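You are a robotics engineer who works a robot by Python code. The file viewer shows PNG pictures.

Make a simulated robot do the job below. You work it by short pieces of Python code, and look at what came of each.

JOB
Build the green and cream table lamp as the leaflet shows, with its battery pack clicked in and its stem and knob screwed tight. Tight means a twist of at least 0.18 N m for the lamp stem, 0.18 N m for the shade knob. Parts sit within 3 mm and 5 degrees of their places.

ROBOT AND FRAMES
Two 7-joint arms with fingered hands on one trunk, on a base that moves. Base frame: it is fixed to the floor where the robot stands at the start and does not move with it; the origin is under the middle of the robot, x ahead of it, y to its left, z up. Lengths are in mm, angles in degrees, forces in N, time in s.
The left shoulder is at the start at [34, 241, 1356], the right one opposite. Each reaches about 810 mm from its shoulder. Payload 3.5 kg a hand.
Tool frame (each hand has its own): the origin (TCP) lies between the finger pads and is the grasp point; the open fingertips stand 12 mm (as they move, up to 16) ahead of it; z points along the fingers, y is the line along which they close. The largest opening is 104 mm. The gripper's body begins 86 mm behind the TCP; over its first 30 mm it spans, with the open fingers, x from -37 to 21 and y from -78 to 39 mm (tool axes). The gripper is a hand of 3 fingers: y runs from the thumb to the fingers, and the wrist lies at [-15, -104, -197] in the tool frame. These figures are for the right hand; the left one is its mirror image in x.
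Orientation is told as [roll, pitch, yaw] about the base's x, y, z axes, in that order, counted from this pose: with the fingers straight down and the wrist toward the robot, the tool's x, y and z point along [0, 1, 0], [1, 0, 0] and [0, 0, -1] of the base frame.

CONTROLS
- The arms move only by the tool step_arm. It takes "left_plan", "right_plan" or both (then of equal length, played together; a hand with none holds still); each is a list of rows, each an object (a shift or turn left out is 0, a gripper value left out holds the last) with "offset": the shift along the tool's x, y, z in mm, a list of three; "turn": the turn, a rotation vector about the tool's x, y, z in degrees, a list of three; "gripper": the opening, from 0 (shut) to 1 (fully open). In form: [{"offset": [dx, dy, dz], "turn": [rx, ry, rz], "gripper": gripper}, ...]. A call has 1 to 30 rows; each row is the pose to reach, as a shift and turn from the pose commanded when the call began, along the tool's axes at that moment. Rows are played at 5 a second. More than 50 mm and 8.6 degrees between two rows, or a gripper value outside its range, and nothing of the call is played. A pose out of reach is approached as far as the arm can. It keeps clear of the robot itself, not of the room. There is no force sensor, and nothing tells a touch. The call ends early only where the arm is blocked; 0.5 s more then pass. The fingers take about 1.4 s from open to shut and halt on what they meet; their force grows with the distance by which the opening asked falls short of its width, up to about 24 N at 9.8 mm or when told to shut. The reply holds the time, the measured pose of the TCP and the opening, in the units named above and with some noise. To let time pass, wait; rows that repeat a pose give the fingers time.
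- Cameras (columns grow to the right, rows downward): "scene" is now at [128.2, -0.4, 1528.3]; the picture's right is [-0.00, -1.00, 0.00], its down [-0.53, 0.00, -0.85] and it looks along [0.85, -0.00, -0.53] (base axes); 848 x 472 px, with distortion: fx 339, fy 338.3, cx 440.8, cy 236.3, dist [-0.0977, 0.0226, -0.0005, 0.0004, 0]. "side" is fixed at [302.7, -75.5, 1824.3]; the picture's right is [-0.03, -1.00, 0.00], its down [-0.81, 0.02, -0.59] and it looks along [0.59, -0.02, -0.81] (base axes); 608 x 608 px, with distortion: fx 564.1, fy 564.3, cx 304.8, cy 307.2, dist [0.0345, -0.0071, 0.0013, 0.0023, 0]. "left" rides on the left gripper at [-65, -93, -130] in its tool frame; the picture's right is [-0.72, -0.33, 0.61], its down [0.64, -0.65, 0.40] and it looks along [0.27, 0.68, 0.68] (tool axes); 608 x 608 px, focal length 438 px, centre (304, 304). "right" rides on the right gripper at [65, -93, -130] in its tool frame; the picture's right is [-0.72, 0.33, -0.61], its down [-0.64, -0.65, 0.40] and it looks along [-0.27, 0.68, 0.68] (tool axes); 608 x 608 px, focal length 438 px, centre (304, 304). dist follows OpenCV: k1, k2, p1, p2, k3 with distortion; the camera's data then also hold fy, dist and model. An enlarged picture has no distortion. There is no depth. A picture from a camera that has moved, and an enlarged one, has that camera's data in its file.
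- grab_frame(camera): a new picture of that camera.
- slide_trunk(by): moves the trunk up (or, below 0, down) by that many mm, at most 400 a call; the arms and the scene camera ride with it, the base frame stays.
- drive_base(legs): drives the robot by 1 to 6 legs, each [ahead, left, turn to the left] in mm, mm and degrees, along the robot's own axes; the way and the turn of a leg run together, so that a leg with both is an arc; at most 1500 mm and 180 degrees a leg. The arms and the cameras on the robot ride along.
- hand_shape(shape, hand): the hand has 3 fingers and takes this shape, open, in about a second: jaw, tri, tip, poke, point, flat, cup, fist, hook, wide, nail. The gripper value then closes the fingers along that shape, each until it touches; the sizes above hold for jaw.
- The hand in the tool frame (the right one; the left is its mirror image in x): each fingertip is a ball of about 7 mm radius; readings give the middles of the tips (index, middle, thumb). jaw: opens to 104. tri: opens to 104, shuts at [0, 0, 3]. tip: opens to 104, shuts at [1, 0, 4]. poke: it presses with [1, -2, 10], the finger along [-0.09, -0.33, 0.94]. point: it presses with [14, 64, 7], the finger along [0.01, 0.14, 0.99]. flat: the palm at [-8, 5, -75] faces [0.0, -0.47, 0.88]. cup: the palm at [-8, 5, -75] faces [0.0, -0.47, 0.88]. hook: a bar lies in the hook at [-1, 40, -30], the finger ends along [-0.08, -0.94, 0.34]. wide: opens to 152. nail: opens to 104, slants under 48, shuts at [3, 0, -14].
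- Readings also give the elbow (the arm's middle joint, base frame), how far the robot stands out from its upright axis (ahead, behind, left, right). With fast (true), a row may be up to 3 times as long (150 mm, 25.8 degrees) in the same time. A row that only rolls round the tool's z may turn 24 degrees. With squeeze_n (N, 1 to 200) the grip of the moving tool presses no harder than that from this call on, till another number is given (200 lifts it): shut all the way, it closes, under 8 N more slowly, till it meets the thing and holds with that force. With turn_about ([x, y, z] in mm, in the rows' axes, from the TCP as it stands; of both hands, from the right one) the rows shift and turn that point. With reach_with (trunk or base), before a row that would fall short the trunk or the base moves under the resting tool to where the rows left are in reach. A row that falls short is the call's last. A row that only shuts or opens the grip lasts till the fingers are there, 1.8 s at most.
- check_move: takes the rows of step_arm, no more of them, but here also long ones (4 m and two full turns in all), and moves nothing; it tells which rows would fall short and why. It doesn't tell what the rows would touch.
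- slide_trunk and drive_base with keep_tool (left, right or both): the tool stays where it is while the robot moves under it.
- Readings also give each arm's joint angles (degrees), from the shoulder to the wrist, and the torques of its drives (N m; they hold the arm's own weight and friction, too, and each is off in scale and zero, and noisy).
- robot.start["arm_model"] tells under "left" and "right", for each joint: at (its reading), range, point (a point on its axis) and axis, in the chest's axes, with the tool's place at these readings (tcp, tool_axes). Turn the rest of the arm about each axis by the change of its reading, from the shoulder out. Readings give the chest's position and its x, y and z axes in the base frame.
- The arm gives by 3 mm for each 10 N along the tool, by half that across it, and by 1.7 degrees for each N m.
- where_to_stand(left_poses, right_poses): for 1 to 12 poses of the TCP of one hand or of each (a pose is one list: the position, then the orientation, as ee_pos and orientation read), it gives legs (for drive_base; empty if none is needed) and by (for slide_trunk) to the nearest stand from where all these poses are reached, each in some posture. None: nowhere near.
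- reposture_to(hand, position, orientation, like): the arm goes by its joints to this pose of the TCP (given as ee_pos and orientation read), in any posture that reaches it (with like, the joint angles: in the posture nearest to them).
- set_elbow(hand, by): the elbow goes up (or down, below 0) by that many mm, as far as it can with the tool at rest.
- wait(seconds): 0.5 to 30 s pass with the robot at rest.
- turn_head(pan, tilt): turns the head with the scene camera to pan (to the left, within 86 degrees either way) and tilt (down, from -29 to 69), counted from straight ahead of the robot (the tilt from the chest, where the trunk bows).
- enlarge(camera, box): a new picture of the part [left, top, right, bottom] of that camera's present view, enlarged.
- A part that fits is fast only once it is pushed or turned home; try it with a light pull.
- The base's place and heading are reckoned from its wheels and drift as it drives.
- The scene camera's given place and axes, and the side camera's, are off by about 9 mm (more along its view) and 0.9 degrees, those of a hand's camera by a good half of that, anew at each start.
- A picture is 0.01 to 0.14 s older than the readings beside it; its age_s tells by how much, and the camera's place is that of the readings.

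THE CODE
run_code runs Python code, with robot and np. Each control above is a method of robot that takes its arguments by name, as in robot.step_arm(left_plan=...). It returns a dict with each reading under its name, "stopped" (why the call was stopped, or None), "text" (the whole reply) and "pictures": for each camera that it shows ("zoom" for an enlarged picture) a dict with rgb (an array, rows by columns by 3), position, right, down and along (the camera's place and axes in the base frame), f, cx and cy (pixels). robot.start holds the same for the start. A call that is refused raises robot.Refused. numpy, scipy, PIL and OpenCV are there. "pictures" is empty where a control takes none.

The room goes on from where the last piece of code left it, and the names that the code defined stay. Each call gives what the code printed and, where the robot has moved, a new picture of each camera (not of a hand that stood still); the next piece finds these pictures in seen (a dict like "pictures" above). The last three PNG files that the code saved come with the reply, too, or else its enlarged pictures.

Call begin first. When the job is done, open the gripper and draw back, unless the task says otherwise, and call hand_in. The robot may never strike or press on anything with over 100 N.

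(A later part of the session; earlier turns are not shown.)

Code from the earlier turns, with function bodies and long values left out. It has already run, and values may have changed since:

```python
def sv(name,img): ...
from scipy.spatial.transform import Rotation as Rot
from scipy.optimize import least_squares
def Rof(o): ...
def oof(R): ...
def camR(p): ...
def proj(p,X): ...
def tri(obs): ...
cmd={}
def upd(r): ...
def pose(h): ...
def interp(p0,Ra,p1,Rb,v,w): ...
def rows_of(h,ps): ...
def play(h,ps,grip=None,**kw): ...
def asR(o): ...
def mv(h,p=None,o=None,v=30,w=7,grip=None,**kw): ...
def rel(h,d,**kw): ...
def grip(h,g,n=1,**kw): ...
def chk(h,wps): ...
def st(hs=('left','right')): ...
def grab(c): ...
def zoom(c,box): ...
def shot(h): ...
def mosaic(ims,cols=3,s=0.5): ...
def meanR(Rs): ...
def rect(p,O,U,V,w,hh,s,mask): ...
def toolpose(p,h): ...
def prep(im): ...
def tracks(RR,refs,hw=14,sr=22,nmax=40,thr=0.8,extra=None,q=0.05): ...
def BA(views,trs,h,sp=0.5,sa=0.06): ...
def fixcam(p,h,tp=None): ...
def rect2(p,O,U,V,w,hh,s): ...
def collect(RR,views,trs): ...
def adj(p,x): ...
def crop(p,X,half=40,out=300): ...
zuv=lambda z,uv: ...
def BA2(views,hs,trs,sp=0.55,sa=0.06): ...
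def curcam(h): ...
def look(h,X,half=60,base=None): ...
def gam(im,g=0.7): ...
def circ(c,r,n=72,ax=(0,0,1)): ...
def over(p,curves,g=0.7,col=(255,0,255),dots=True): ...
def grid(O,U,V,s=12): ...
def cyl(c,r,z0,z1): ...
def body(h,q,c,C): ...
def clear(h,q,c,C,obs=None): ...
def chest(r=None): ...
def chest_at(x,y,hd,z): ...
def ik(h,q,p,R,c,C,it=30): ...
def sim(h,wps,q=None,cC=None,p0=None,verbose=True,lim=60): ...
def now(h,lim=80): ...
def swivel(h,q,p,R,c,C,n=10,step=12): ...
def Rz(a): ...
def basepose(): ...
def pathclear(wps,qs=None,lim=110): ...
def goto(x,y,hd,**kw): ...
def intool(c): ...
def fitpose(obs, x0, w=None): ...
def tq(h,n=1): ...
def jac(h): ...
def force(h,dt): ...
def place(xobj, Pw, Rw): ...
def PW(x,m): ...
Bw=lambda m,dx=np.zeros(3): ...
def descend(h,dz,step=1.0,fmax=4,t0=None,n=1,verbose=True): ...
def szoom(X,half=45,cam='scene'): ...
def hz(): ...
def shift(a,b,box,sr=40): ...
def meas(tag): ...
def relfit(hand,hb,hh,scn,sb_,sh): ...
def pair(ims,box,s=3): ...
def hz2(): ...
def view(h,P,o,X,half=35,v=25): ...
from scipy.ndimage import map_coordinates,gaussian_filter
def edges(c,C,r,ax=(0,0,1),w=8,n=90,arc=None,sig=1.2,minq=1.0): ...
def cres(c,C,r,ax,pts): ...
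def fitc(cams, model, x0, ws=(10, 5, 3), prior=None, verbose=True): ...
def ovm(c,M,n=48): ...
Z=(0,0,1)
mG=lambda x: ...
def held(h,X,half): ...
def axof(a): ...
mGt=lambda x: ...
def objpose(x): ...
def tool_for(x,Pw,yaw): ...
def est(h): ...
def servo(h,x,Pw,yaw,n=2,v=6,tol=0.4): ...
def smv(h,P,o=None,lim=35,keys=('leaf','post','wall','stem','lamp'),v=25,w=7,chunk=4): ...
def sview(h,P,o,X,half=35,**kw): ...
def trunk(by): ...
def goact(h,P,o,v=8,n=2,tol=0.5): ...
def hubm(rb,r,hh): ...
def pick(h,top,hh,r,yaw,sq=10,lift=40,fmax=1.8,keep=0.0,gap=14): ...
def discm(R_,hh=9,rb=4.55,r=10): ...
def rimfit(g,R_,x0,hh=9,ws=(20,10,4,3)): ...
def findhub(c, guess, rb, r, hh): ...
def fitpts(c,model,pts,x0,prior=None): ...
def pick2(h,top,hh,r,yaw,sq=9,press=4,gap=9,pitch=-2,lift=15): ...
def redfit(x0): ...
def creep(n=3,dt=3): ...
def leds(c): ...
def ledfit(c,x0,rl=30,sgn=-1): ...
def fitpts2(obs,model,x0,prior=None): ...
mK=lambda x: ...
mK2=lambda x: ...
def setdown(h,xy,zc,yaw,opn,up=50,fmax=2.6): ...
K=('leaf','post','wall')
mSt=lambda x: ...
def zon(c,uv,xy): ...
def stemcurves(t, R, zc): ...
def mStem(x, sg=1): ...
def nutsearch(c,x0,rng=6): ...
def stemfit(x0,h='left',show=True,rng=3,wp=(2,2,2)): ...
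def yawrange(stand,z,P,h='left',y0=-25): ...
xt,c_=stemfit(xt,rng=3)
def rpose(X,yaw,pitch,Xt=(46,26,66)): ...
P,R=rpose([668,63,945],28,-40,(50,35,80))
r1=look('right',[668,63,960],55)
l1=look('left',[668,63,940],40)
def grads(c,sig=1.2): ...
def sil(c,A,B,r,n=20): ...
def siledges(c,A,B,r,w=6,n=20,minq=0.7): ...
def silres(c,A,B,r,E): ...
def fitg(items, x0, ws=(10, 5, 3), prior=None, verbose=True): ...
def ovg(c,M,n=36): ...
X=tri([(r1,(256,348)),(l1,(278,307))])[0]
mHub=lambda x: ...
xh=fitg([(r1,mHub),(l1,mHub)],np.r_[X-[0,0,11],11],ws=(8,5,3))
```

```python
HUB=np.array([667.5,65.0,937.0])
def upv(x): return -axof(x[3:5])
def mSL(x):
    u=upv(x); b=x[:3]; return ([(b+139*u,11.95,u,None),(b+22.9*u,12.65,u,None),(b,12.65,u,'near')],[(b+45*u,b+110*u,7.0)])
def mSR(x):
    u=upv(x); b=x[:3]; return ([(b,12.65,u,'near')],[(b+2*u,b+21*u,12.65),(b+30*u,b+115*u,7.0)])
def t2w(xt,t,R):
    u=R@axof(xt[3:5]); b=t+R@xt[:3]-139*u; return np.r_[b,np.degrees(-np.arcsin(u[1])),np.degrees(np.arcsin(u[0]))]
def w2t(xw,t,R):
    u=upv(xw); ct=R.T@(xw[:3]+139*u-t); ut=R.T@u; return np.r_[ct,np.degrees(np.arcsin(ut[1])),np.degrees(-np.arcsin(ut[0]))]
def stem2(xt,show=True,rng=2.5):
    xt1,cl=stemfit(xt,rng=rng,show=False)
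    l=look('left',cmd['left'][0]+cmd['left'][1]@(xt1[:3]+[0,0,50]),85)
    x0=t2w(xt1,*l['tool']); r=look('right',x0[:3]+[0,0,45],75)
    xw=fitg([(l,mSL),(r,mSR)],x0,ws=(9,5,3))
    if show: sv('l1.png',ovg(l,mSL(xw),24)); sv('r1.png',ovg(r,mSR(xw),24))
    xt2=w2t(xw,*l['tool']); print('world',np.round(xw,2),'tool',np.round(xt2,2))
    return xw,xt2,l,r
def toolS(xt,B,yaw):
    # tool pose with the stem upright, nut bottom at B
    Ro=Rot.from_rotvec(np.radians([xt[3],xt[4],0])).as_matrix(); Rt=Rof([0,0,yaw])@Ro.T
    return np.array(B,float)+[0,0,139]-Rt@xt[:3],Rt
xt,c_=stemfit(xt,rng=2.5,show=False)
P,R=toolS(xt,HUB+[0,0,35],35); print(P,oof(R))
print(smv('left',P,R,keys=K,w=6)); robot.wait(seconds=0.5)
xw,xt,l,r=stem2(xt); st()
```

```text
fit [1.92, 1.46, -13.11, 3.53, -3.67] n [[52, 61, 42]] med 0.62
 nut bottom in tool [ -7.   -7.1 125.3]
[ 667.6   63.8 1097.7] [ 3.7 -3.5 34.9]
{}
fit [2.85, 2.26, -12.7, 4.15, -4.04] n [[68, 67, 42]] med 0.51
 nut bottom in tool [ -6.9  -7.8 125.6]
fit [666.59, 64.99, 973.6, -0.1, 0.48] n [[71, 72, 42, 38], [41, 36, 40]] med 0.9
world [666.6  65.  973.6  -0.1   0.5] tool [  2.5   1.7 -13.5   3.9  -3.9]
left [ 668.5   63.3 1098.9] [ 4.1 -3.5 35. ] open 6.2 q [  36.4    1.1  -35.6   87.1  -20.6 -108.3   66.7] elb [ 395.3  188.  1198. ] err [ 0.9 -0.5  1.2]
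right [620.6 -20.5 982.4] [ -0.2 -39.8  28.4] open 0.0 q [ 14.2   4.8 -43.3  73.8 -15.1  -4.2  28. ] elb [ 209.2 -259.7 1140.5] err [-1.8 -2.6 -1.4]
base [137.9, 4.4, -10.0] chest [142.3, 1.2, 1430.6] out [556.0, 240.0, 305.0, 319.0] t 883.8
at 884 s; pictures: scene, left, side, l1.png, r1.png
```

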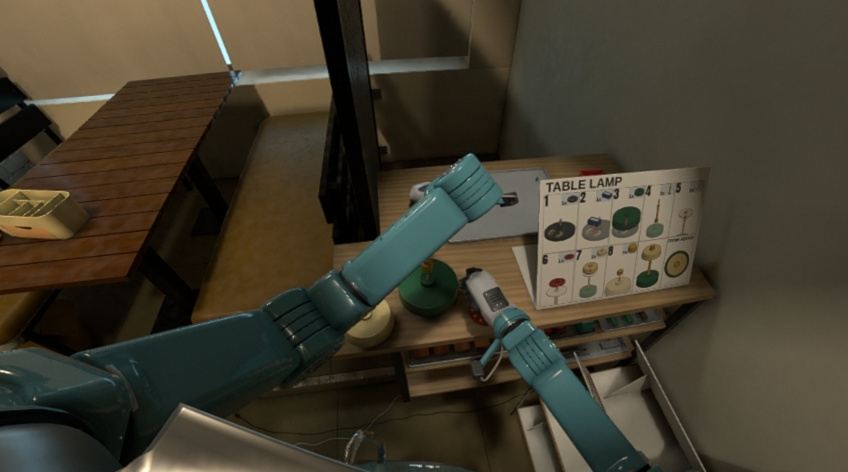

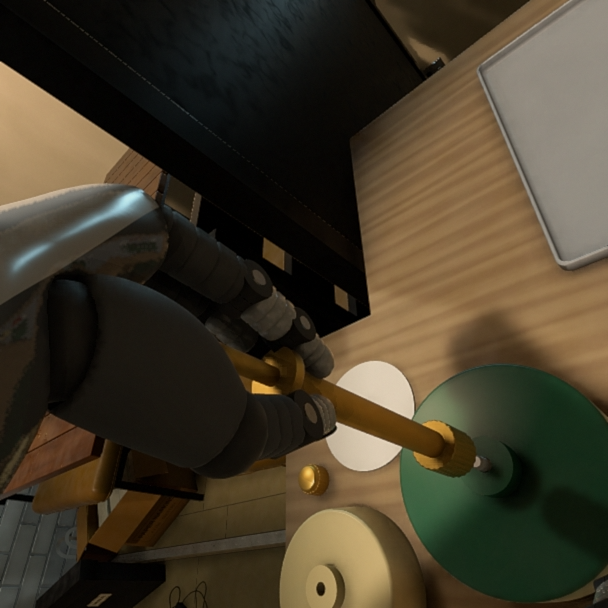

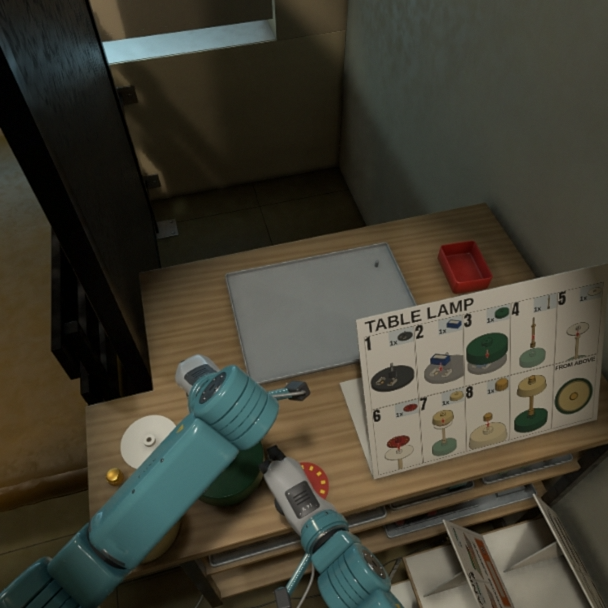

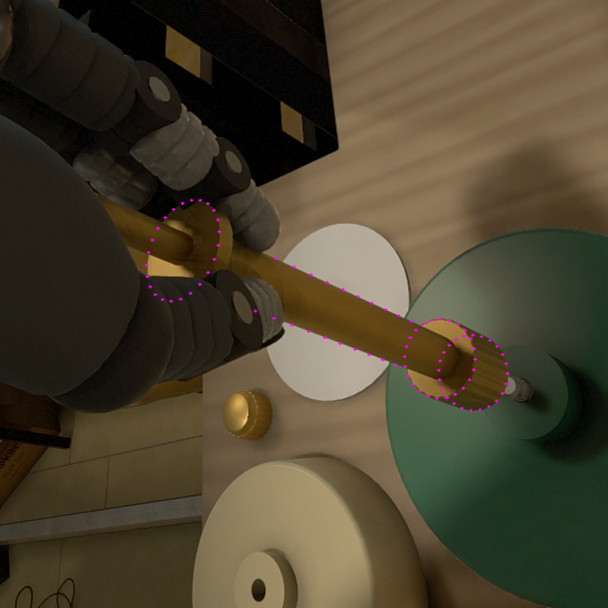

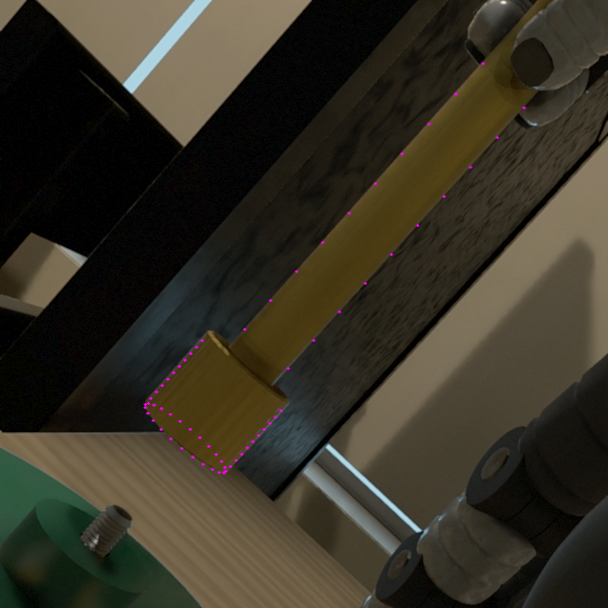

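```python
def mSL(x):
    u=upv(x); b=x[:3]; return ([(b+139*u,11.95,u,None),(b+22.9*u,12.65,u,None),(b,12.65,u,'near')],[(b+45*u,b+110*u,6.6)])
def mSR(x):
    u=upv(x); b=x[:3]; return ([(b,12.65,u,'near')],[(b+2*u,b+21*u,12.65),(b+30*u,b+115*u,6.6)])
def corrS(xw,B,h='left',v=6):
    # move the tool so that the stem now at xw becomes upright with its bottom at B
    p,R=cmd[h]; dR=Rot.from_rotvec(np.radians([-xw[3],-xw[4],0])).as_matrix()
    mv(h,np.array(B,float)+dR@(p-xw[:3]),dR@R,v=v)
corrS(xw,HUB+[0,0,15.5]); robot.wait(seconds=0.5)
xw,xt,l,r=stem2(xt,rng=1)
def closeup(b):
    l=look('left',b+[0,0,-3],32); r=look('right',b+[0,0,-2],30); return l,r
lz,rz=closeup(xw[:3])
mN=lambda x:([(x[:3]+[0,0,22.9],12.65,Z,None),(x[:3],12.65,Z,'near')],[])
mNR=lambda x:([(x[:3],12.65,Z,'near')],[(x[:3]+[0,0,2],x[:3]+[0,0,21],12.65)])
mHL=lambda x:([(x[:3],17,Z,'near'),(x[:3]-[0,0,14],17,Z,'near')],[])
mHR=lambda x:([(x[:3],17,Z,'near'),(x[:3]-[0,0,14],17,Z,'near')],[(x[:3]-[0,0,12],x[:3]-[0,0,2],17)])
n_=fitg([(lz,mN),(rz,mNR)],xw[:3],ws=(8,5,3)); h_=fitg([(lz,mHL),(rz,mHR)],HUB,ws=(8,5,3))
print('nut-hub',n_-h_)
a_=mN(n_);b_=mHL(h_); sv('l1.png',ovg(lz,(a_[0]+b_[0],[]))); a_=mNR(n_);b_=mHR(h_); sv('r1.png',ovg(rz,(a_[0]+b_[0]+[(n_,4.0,Z,None)],a_[1]+b_[1])))
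```

```text
fit [2.76, 1.92, -13.2, 3.9, -3.78] n [[61, 58, 42]] med 0.49
 nut bottom in tool [ -6.4  -7.5 125.2]
fit [669.19, 66.75, 951.61, 0.25, 0.01] n [[68, 75, 32, 37], [42, 21, 22]] med 0.62
world [669.2  66.8 951.6   0.2   0. ] tool [  2.9   2.4 -12.9   3.9  -3.5]
fit [669.04, 66.72, 951.64] n [[47, 18], [32, 40]] med 0.72
fit [667.28, 64.62, 937.42] n [[11, 25], [41, 12, 29]] med 0.46
nut-hub [ 1.8  2.1 14.2]
at 886 s; pictures: scene, left, side, l1.png, r1.png
```

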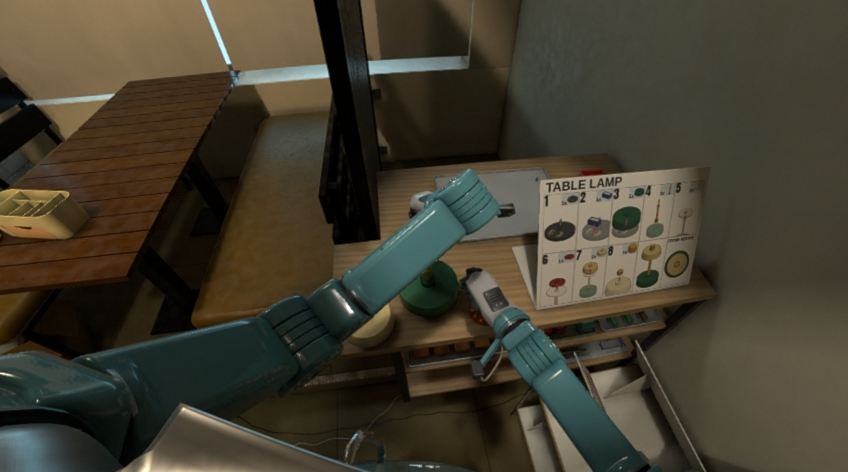

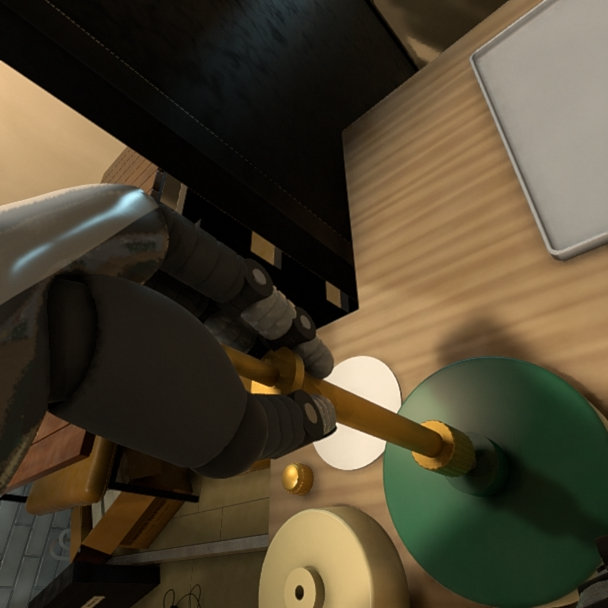

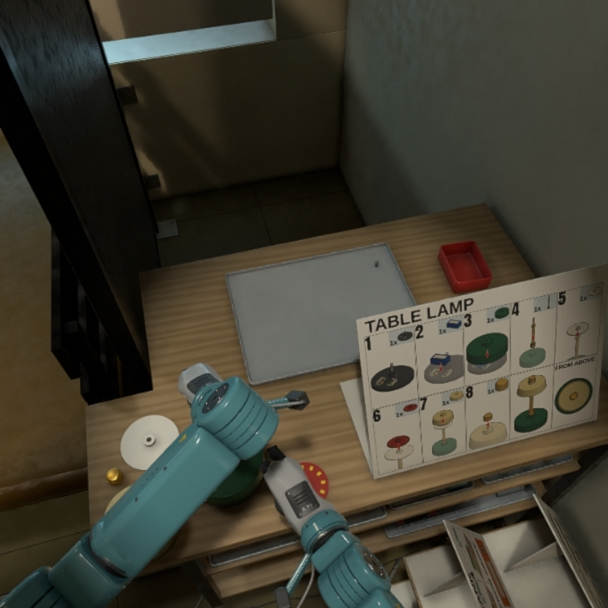

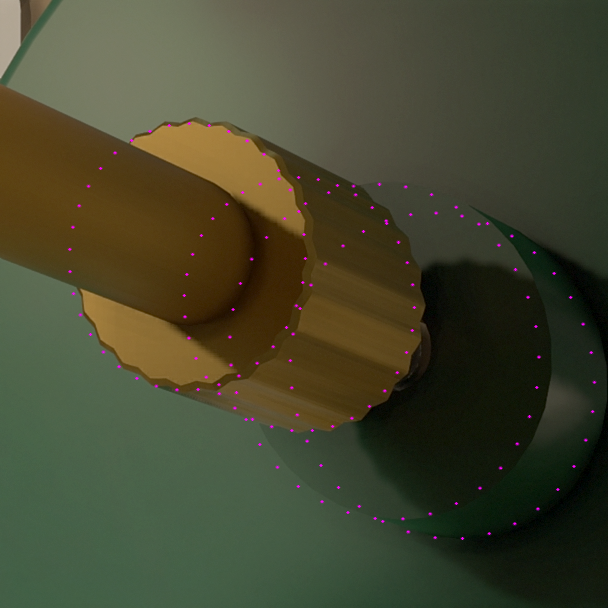

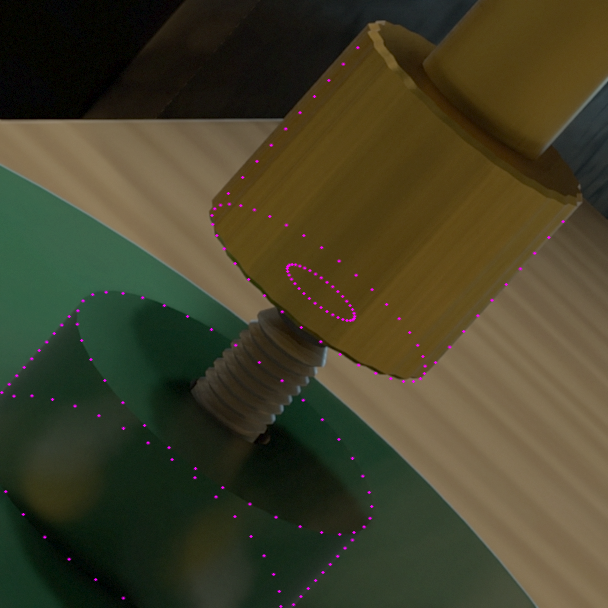

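```python
mNR=lambda x:([(x[:3],12.8,Z,'near')],[(x[:3]+[0,0,2],x[:3]+[0,0,21],13.0)])
mHL=lambda x:([(x[:3],17,Z,None),(x[:3]-[0,0,14],17,Z,'near')],[])
def nutoff(b,show=True):
    robot.wait(seconds=0.5)
    lz=look('left',b+[0,0,-3],38); rz=look('right',b+[0,0,-2],34)
    n_=fitg([(lz,mN),(rz,mNR)],b,ws=(12,6,3),verbose=False); h_=fitg([(lz,mHL),(rz,mHR)],HUB,ws=(6,4,3),verbose=False)
    print('nut',np.round(n_,2),'hub',np.round(h_,2),'nut-hub',np.round(n_-h_,2))
    if show:
        a_=mN(n_);b_=mHL(h_); sv('l1.png',ovg(lz,(a_[0]+b_[0],[]))); a_=mNR(n_);b_=mHR(h_); sv('r1.png',ovg(rz,(a_[0]+b_[0]+[(n_,4.0,Z,None)],a_[1]+b_[1])))
    return n_,h_
n_,h_=nutoff(n_,False)
d=h_-n_; d[2]=-1; rel('left',d)
n_,h_=nutoff(n_+d)
```

```text
nut [669.   67.1 951.7] hub [667.2  64.6 937.4] nut-hub [ 1.8  2.6 14.4]
nut [666.5  63.8 950.4] hub [667.3  64.5 937.4] nut-hub [-0.8 -0.7 13. ]
at 888 s; pictures: scene, left, side, l1.png, r1.png
```

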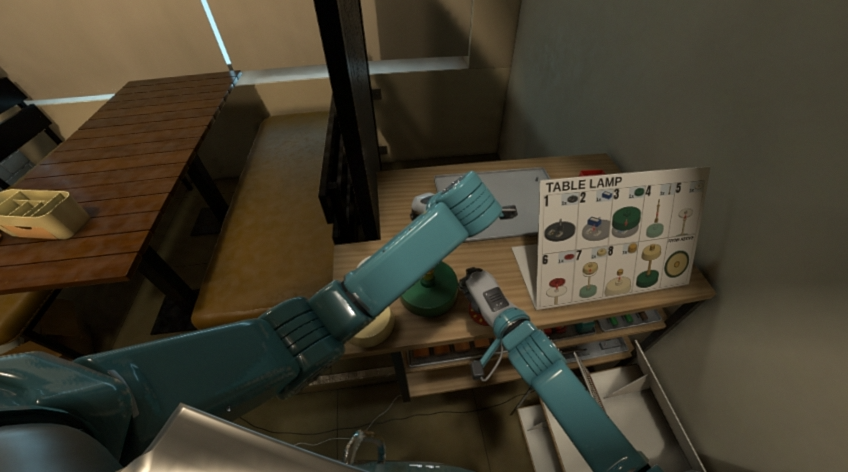

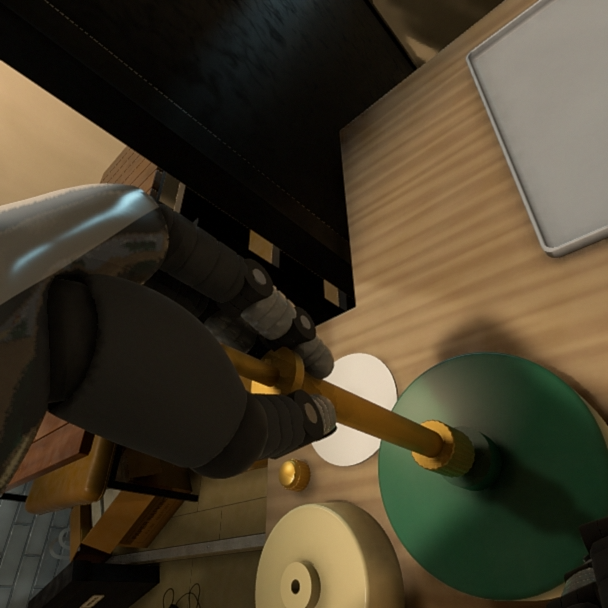

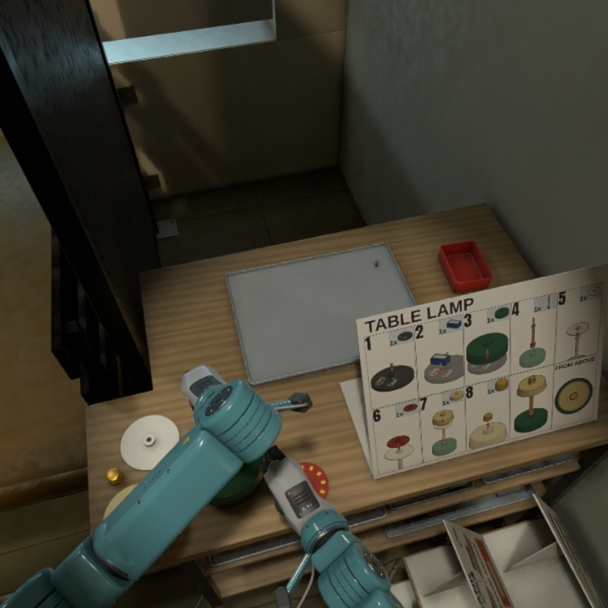

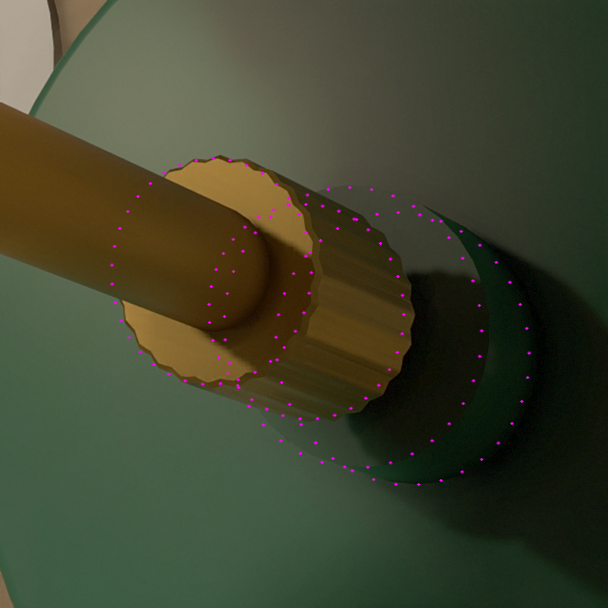

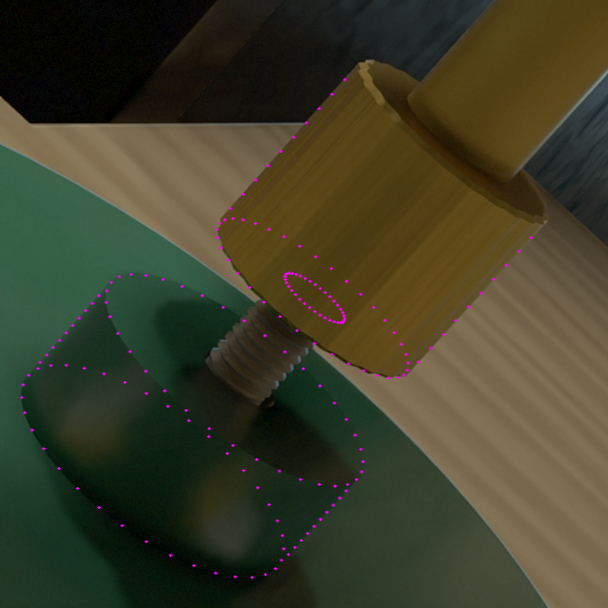

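```python
rel('left',[0.5,0.5,-0.5]); n_,h_=nutoff(n_+[0.5,0.5,-0.5],False)
T0=tq('left',4)
for i in range(8):
    rel('left',[0,0,-1]); F=force('left',tq('left',3)-T0); print('cmd z',round(cmd['left'][0][2],1),'F',np.round(F,1),end=' ')
    n_,h_=nutoff(n_+[0,0,-0.6])
    if -F[2]>2.5: break
```

```text
nut [666.5  63.9 950.8] hub [667.   64.5 937.5] nut-hub [-0.5 -0.6 13.3]
cmd z 1074.1 F [-0.3 -0.1 -0.3] nut [667.1  63.5 949.2] hub [666.8  64.4 937.6] nut-hub [ 0.3 -0.8 11.6]
cmd z 1073.1 F [ 0.2 -0.  -1.6] nut [667.3  61.5 949.3] hub [666.9  64.4 937.5] nut-hub [ 0.3 -2.9 11.8]
cmd z 1072.1 F [ 0.1  0.1 -3.5] nut [666.9  61.2 949.4] hub [666.8  64.3 937.6] nut-hub [ 0.1 -3.2 11.8]
at 896 s; pictures: scene, side, l1.png, r1.png
```

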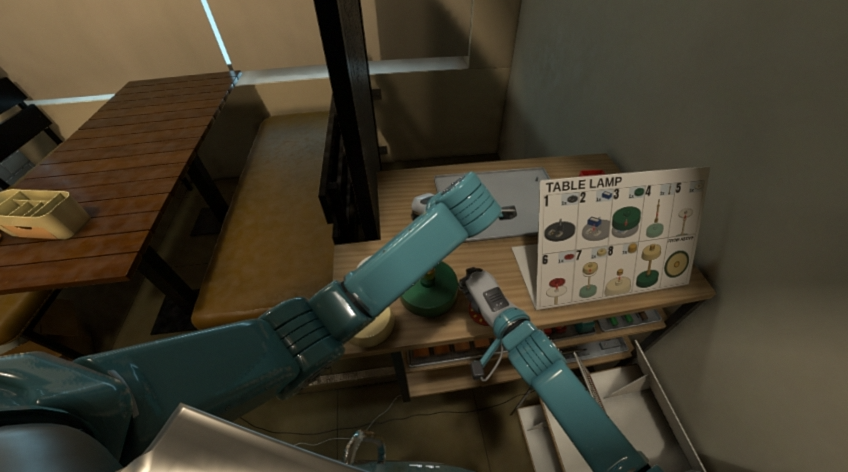

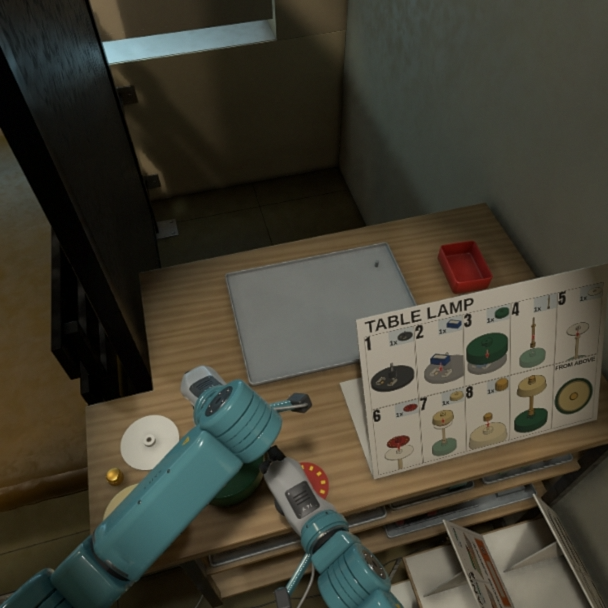

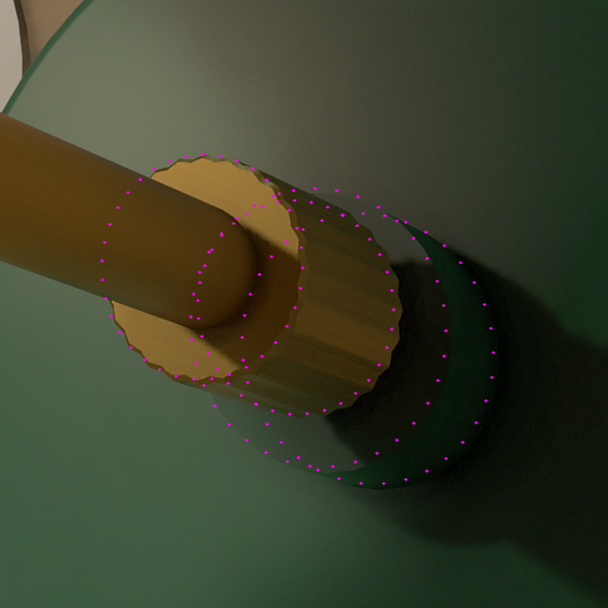

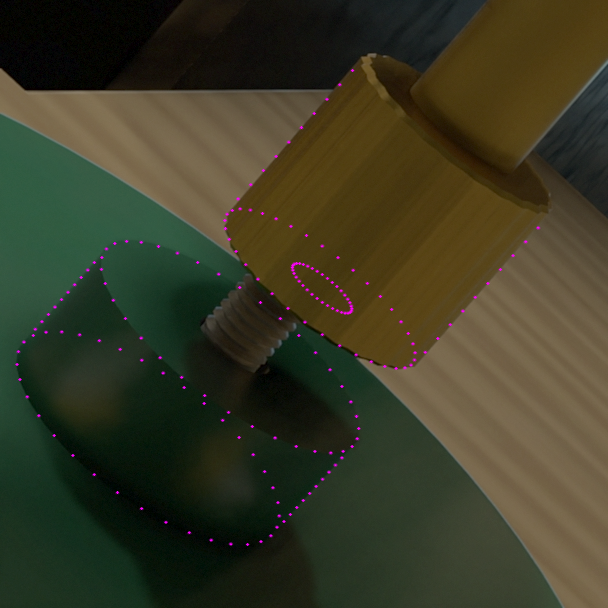

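```python
xw,xt1,l,r=stem2(xt,rng=2,show=False); print('cmd',cmd['left'][0],'est',est('left')[0],oof(est('left')[1]),oof(cmd['left'][1]))
rel('left',[0,0,4],v=2); robot.wait(seconds=0.5)
xw,xt,l,r=stem2(xt1,rng=2,show=False); print('cmd',cmd['left'][0],'est',est('left')[0],oof(est('left')[1]),oof(cmd['left'][1]))
n_,h_=nutoff(xw[:3])
```

```text
fit [3.16, 2.22, -12.53, 4.23, -5.0] n [[68, 64, 42]] med 0.53
 nut bottom in tool [ -8.9  -8.  125.6]
fit [666.66, 60.62, 949.43, -0.49, -0.7] n [[62, 73, 43, 37], [41, 37, 23]] med 0.86
world [666.7  60.6 949.4  -0.5  -0.7] tool [  2.1   0.5 -14.6   3.6  -4.6]
cmd [ 666.2   61.5 1072.1] est [ 666.1   61.2 1073.7] [ 3.8 -4.  35. ] [ 3.5 -4.  34.9]
fit [2.91, 1.8, -12.62, 4.06, -4.7] n [[64, 56, 42]] med 0.53
 nut bottom in tool [ -8.5  -8.  125.6]
fit [667.18, 61.92, 948.2, -1.27, -0.14] n [[69, 72, 43, 35], [19, 38, 23]] med 0.8
world [667.2  61.9 948.2  -1.3  -0.1] tool [  3.8   3.4 -11.1   4.5  -4.9]
cmd [ 666.2   61.5 1076.1] est [ 666.4   61.  1075.7] [ 3.8 -3.9 34.9] [ 3.5 -4.  34.9]
nut [667.1  62.3 947.9] hub [666.8  64.4 937.6] nut-hub [ 0.3 -2.1 10.3]
at 898 s; pictures: scene, side, l1.png, r1.png
```

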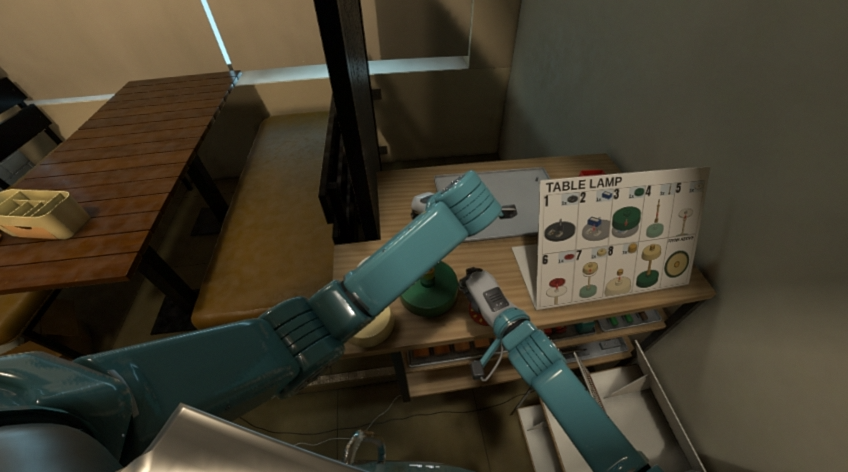

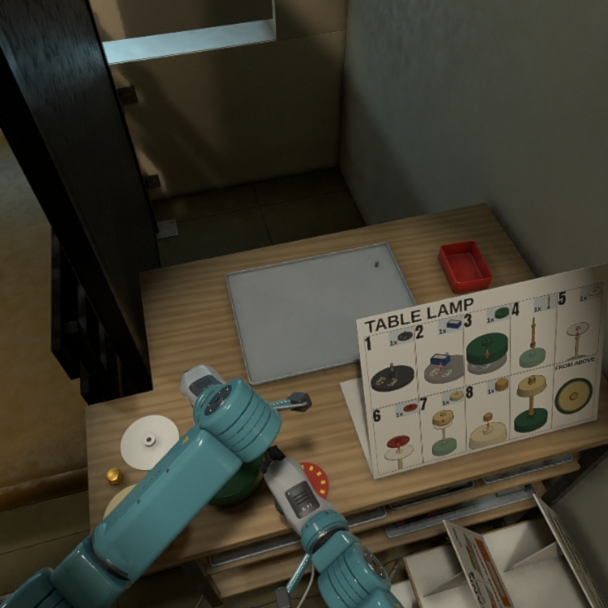

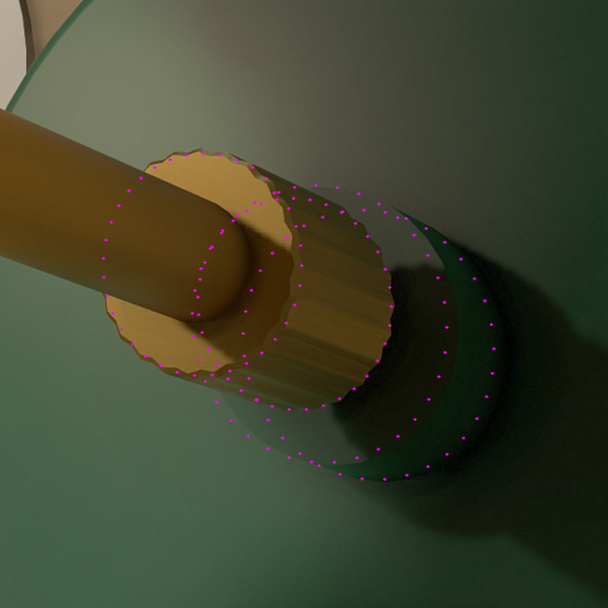

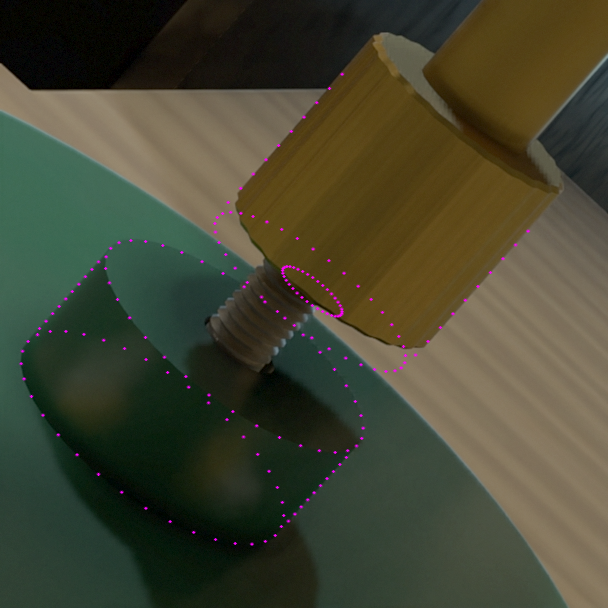

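```python
def escore(c,M,n=48):
    if 'Mg' not in c:
        G=grads(c,1.5); Mg=np.sqrt(sum(np.gradient(x)[0]**2+np.gradient(x)[1]**2 for x in G)); c['Mg']=np.minimum(Mg,np.percentile(Mg,97))/np.percentile(Mg,97)
    P=[]
    for C,r,ax,arc in M[0]:
        Q=circ(C,r,n,ax)
        if arc:
            d=np.array(c['position'])-C; d=d-np.array(ax)*(d@np.array(ax)); d/=np.linalg.norm(d); cs=(Q-C)@d/r; Q=Q[cs>0.1] if arc=='near' else Q[cs<-0.1]
        P.append(Q)
    for A,B,r in M[1]: P+=sil(c,A,B,r,10)
    P=np.vstack(P); cc=(P-c['position'])@camR(c).T; u=cc[:,0]/cc[:,2]*c['f']+c['cx']-.5; v=cc[:,1]/cc[:,2]*c['f']+c['cy']-.5
    return map_coordinates(c['Mg'],[v,u],order=1).mean()
def fit2d(c,model,X,rng=3,step=0.3,ws=(4,3)):
    # shift X across the line of sight only
    X=np.array(X,float); d=X-c['position']; d/=np.linalg.norm(d); e1=np.cross(d,Z); e1/=np.linalg.norm(e1); e2=np.cross(e1,d)
    g=np.arange(-rng,rng+1e-6,step); s,a,b=max((escore(c,model(X+a*e1+b*e2)),a,b) for a in g for b in g)
    y=fitg([(c,lambda y:model(X+y[0]*e1+y[1]*e2))],[a,b],ws=ws,verbose=False)
    return X+y[0]*e1+y[1]*e2
def regcam(c,model,X,**k):
    Y=fit2d(c,model,X,**k); q=dict(c); q['position']=c['position']+(np.array(X)-Y); return q,np.array(X)-Y
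def rays2(cs,Ps):
    A=np.zeros((3,3));b=np.zeros(3);rs=[(c['position'],(P-c['position'])/np.linalg.norm(P-c['position'])) for c,P in zip(cs,Ps)]
    for o,v in rs: M=np.eye(3)-np.outer(v,v);A+=M;b+=M@o
    X=np.linalg.solve(A,b); return X,[round(float(np.linalg.norm(np.cross(X-o,v))),2) for o,v in rs]
mN=lambda x:([(x[:3]+[0,0,23.0],12.7,Z,None),(x[:3]+[0,0,0.3],12.8,Z,'near')],[])
mNR=lambda x:([(x[:3]+[0,0,0.3],12.8,Z,'near'),(x[:3]+[0,0,23.0],12.8,Z,'near')],[(x[:3]+[0,0,2],x[:3]+[0,0,21],13.0)])
def nutoff(b,show=True,wait=True,rng=4):
    if wait: robot.wait(seconds=0.5)
    b=np.array(b,float); m=(b+HUB)/2
    lz,s1=regcam(look('left',m+[0,0,3],38),mHL,HUB,rng=2.4); rz,s2=regcam(look('right',m+[0,0,4],34),mHR,HUB,rng=2.4)
    n_,res=rays2([lz,rz],[fit2d(lz,mN,b,rng=rng,step=0.4),fit2d(rz,mNR,b,rng=rng,step=0.4)])
    print('nut-hub',np.round(n_-HUB,2).tolist(),res,np.round(s1,1),np.round(s2,1))
    if show:
        a_=mN(n_);b_=mHL(HUB); sv('l1.png',ovg(lz,(a_[0]+b_[0],[]))); a_=mNR(n_);b_=mHR(HUB); sv('r1.png',ovg(rz,(a_[0]+b_[0]+[(HUB+[0,0,z],4.0,Z,None) for z in(0,7)],a_[1]+b_[1])))
    return n_
n_=nutoff(HUB+[0,-3,14])
n_=nutoff(n_)
```

```text
nut-hub [0.01, -2.32, 13.84] [0.14, 0.14] [0.7 1.3 0.8] [-0.2  0.2 -0.2]
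nut-hub [0.55, -2.11, 13.65] [0.04, 0.04] [0.7 1.3 0.8] [-0.2  0.2 -0.2]
at 899 s; pictures: scene, side, l1.png, r1.png
```

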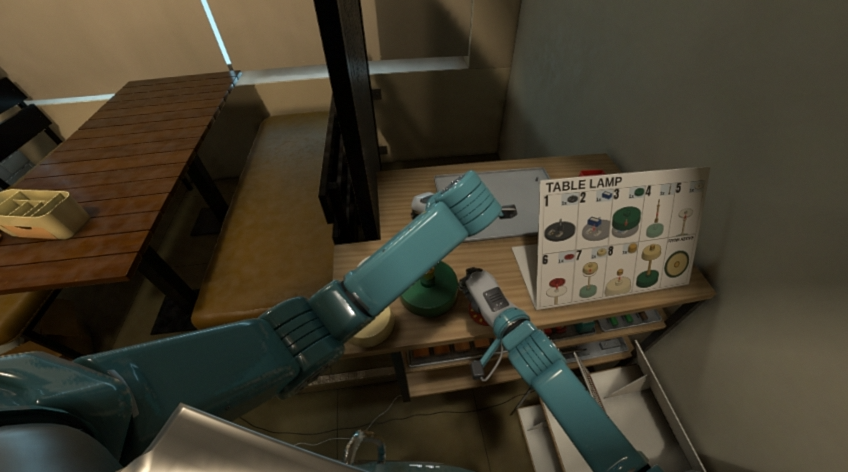

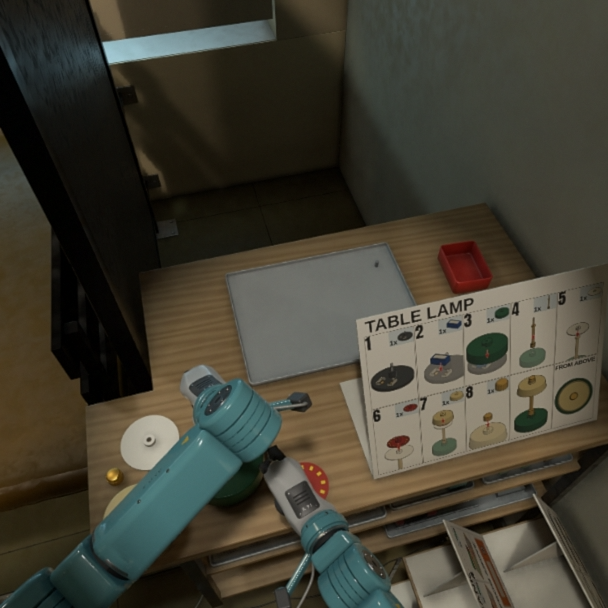

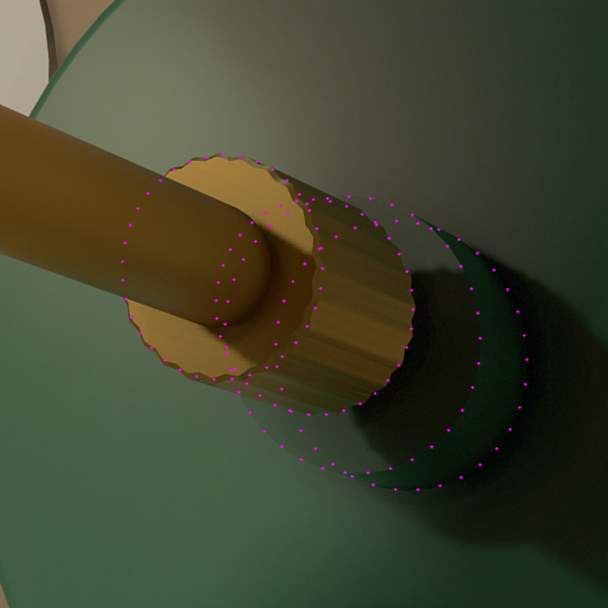

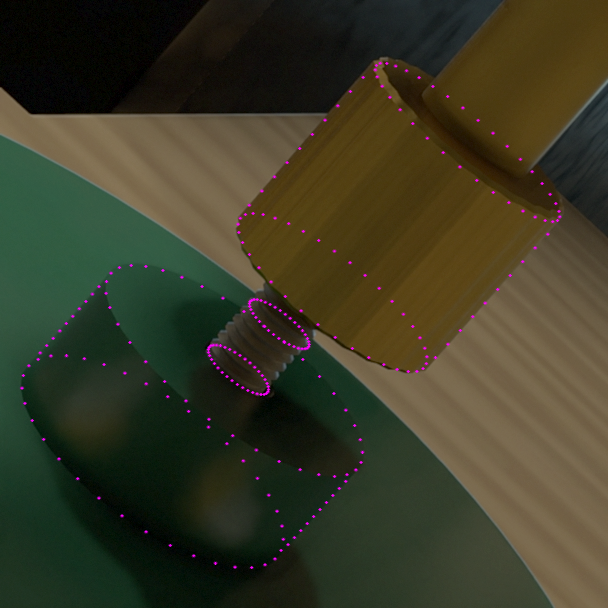

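```python
def stem2(xt,n_=None,show=False,rng=2.0):
    xt1,cl=stemfit(xt,rng=rng,show=False)
    l=look('left',cmd['left'][0]+cmd['left'][1]@(xt1[:3]+[0,0,50]),85)
    x0=t2w(xt1,*l['tool']); r=look('right',x0[:3]+[0,0,45],75)
    xw=fitg([(l,mSL),(r,mSR)],x0,ws=(9,5,3),verbose=False)
    if show: sv('l2.png',ovg(l,mSL(xw),24)); sv('r2.png',ovg(r,mSR(xw),24))
    xt2=w2t(xw,*l['tool']); print('world',np.round(xw,2).tolist(),'tool',np.round(xt2,2).tolist())
    return xw,xt2,l,r
xw,xt,l,r=stem2([2.8,2.0,-12.8,4.0,-4.6])
corrS(np.r_[n_,xw[3:]],HUB+[0,0,14]); n_=nutoff(HUB+[0,0,14],False)
for i in range(4):
    d=HUB-n_; d[2]=0
    if np.abs(d).max()<0.3: break
    rel('left',0.7*d); n_=nutoff(n_+0.7*d,False,rng=2.4)
n_=nutoff(n_,rng=1.2)
```

```text
fit [2.71, 1.44, -12.73, 3.67, -4.63] n [[63, 57, 42]] med 0.44
 nut bottom in tool [ -8.5  -7.4 125.5]
world [667.37, 62.12, 951.13, 0.33, -0.88] tool [1.91, 0.2, -14.36, 3.02, -4.05]
nut-hub [2.0, 0.24, 14.43] [0.13, 0.13] [0.9 0.5 0.4] [0. 0. 0.]
nut-hub [0.12, -0.09, 13.91] [0.0, 0.0] [-0.   0.9  0.4] [-0.1  0.3  0.1]
nut-hub [0.12, -0.09, 13.91] [0.0, 0.0] [-0.1  0.8  0.4] [-0.1  0.3  0.1]
at 902 s; pictures: scene, side, l1.png, r1.png
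```

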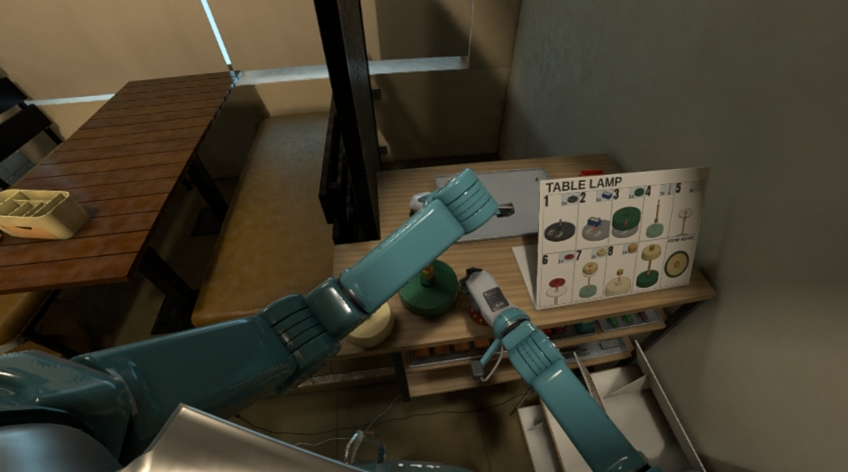

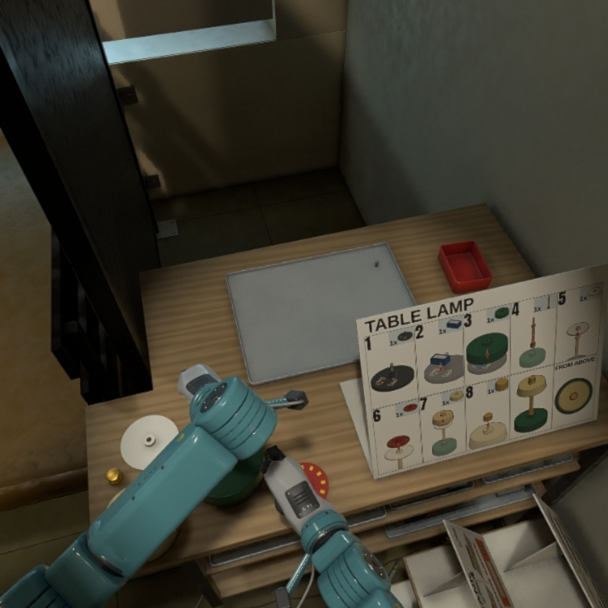

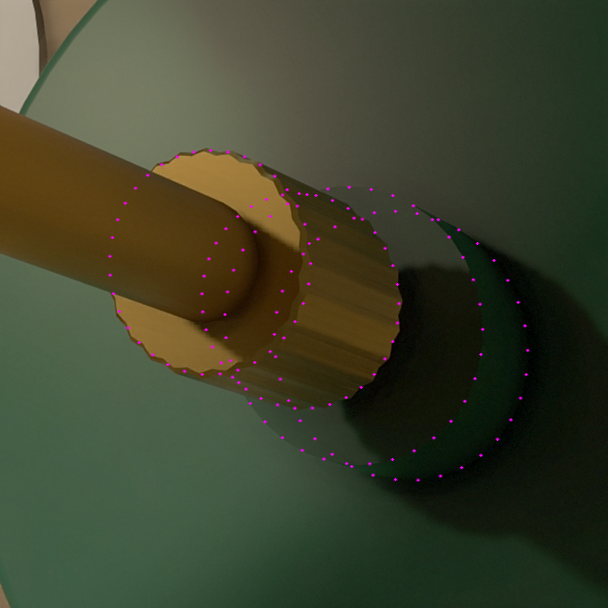

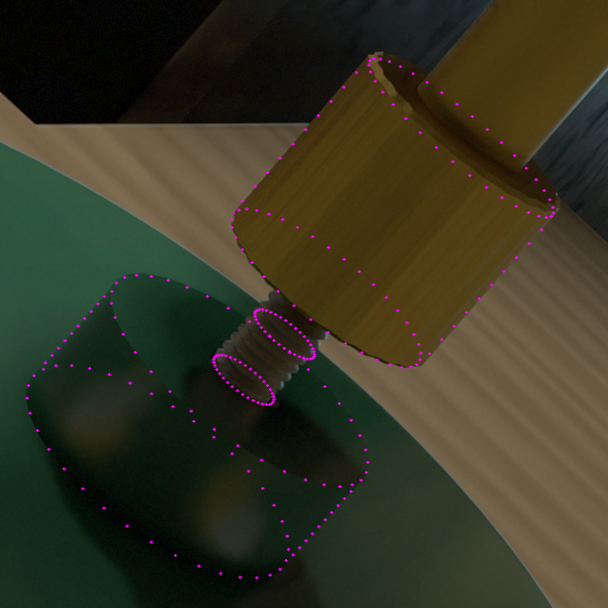

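```python
T0=tq('left',3)
for i in range(10):
    d=HUB-n_; d[2]=0; d=0.5*d*(np.abs(d)>0.2); d[2]=-0.8
    rel('left',d); F=force('left',tq('left',2)-T0); print('cmd',np.round(cmd['left'][0],1),'F',np.round(F,1),end=' ')
    n_=nutoff(n_+d*[1,1,0.7],rng=2.8,wait=False)
    if -F[2]>2.2 or np.linalg.norm((n_-HUB)[:2])>1.5: break
```

```text
cmd [ 666.2   64.1 1075.7] F [ 0.5  0.3 -0.1] nut-hub [0.4, -0.49, 12.31] [0.06, 0.06] [0.6 1.2 0.7] [-0.2  0.8  0.5]
cmd [ 666.    64.4 1074.9] F [ 0.2 -0.1  0.1] nut-hub [0.45, -0.27, 11.62] [0.14, 0.14] [0.3 0.7 0.4] [-0.2  0.8  0.5]
cmd [ 665.7   64.5 1074.1] F [-0.1 -0.3  0.3] nut-hub [-0.68, -0.72, 11.34] [0.14, 0.14] [0.5 1.3 0.7] [-0.2  0.7  0.5]
cmd [ 666.1   64.9 1073.3] F [ 0.1 -0.   0.5] nut-hub [0.04, -0.19, 10.64] [0.01, 0.01] [1.  0.9 0.6] [0.  0.5 0.6]
cmd [ 666.1   64.9 1072.5] F [ 0.2 -0.  -0.2] nut-hub [0.04, -0.19, 10.08] [0.0, 0.0] [0.7 1.  0.6] [-0.2  0.8  0.5]
cmd [ 666.1   64.9 1071.7] F [ 0.3  0.1 -0.2] nut-hub [0.37, 0.33, 9.44] [0.07, 0.07] [1.  1.4 0.8] [-0.2  0.8  0.5]
cmd [ 665.9   64.7 1070.9] F [ 0.3  0.1 -0.1] nut-hub [0.34, 0.7, 7.9] [0.06, 0.06] [0.6 1.1 0.6] [-0.2  0.8  0.5]
cmd [ 665.7   64.4 1070.1] F [-0.1  0.1  0.6] nut-hub [-0.41, 0.07, 6.73] [0.08, 0.08] [-0.2  1.   0.4] [-0.2  0.8  0.5]
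cmd [ 665.9   64.4 1069.3] F [-0.6  1.1  0.9] nut-hub [-0.13, 0.33, 5.69] [0.02, 0.02] [0.6 1.3 0.7] [ 0.5 -0.   1.1]
cmd [ 665.9   64.2 1068.5] F [-1.4  2.5  2.3] nut-hub [-0.27, 0.09, 5.71] [0.19, 0.19] [0.9 1.2 0.7] [0.4 0.1 1.1]
at 913 s; pictures: scene, left, side, l1.png, r1.png
```

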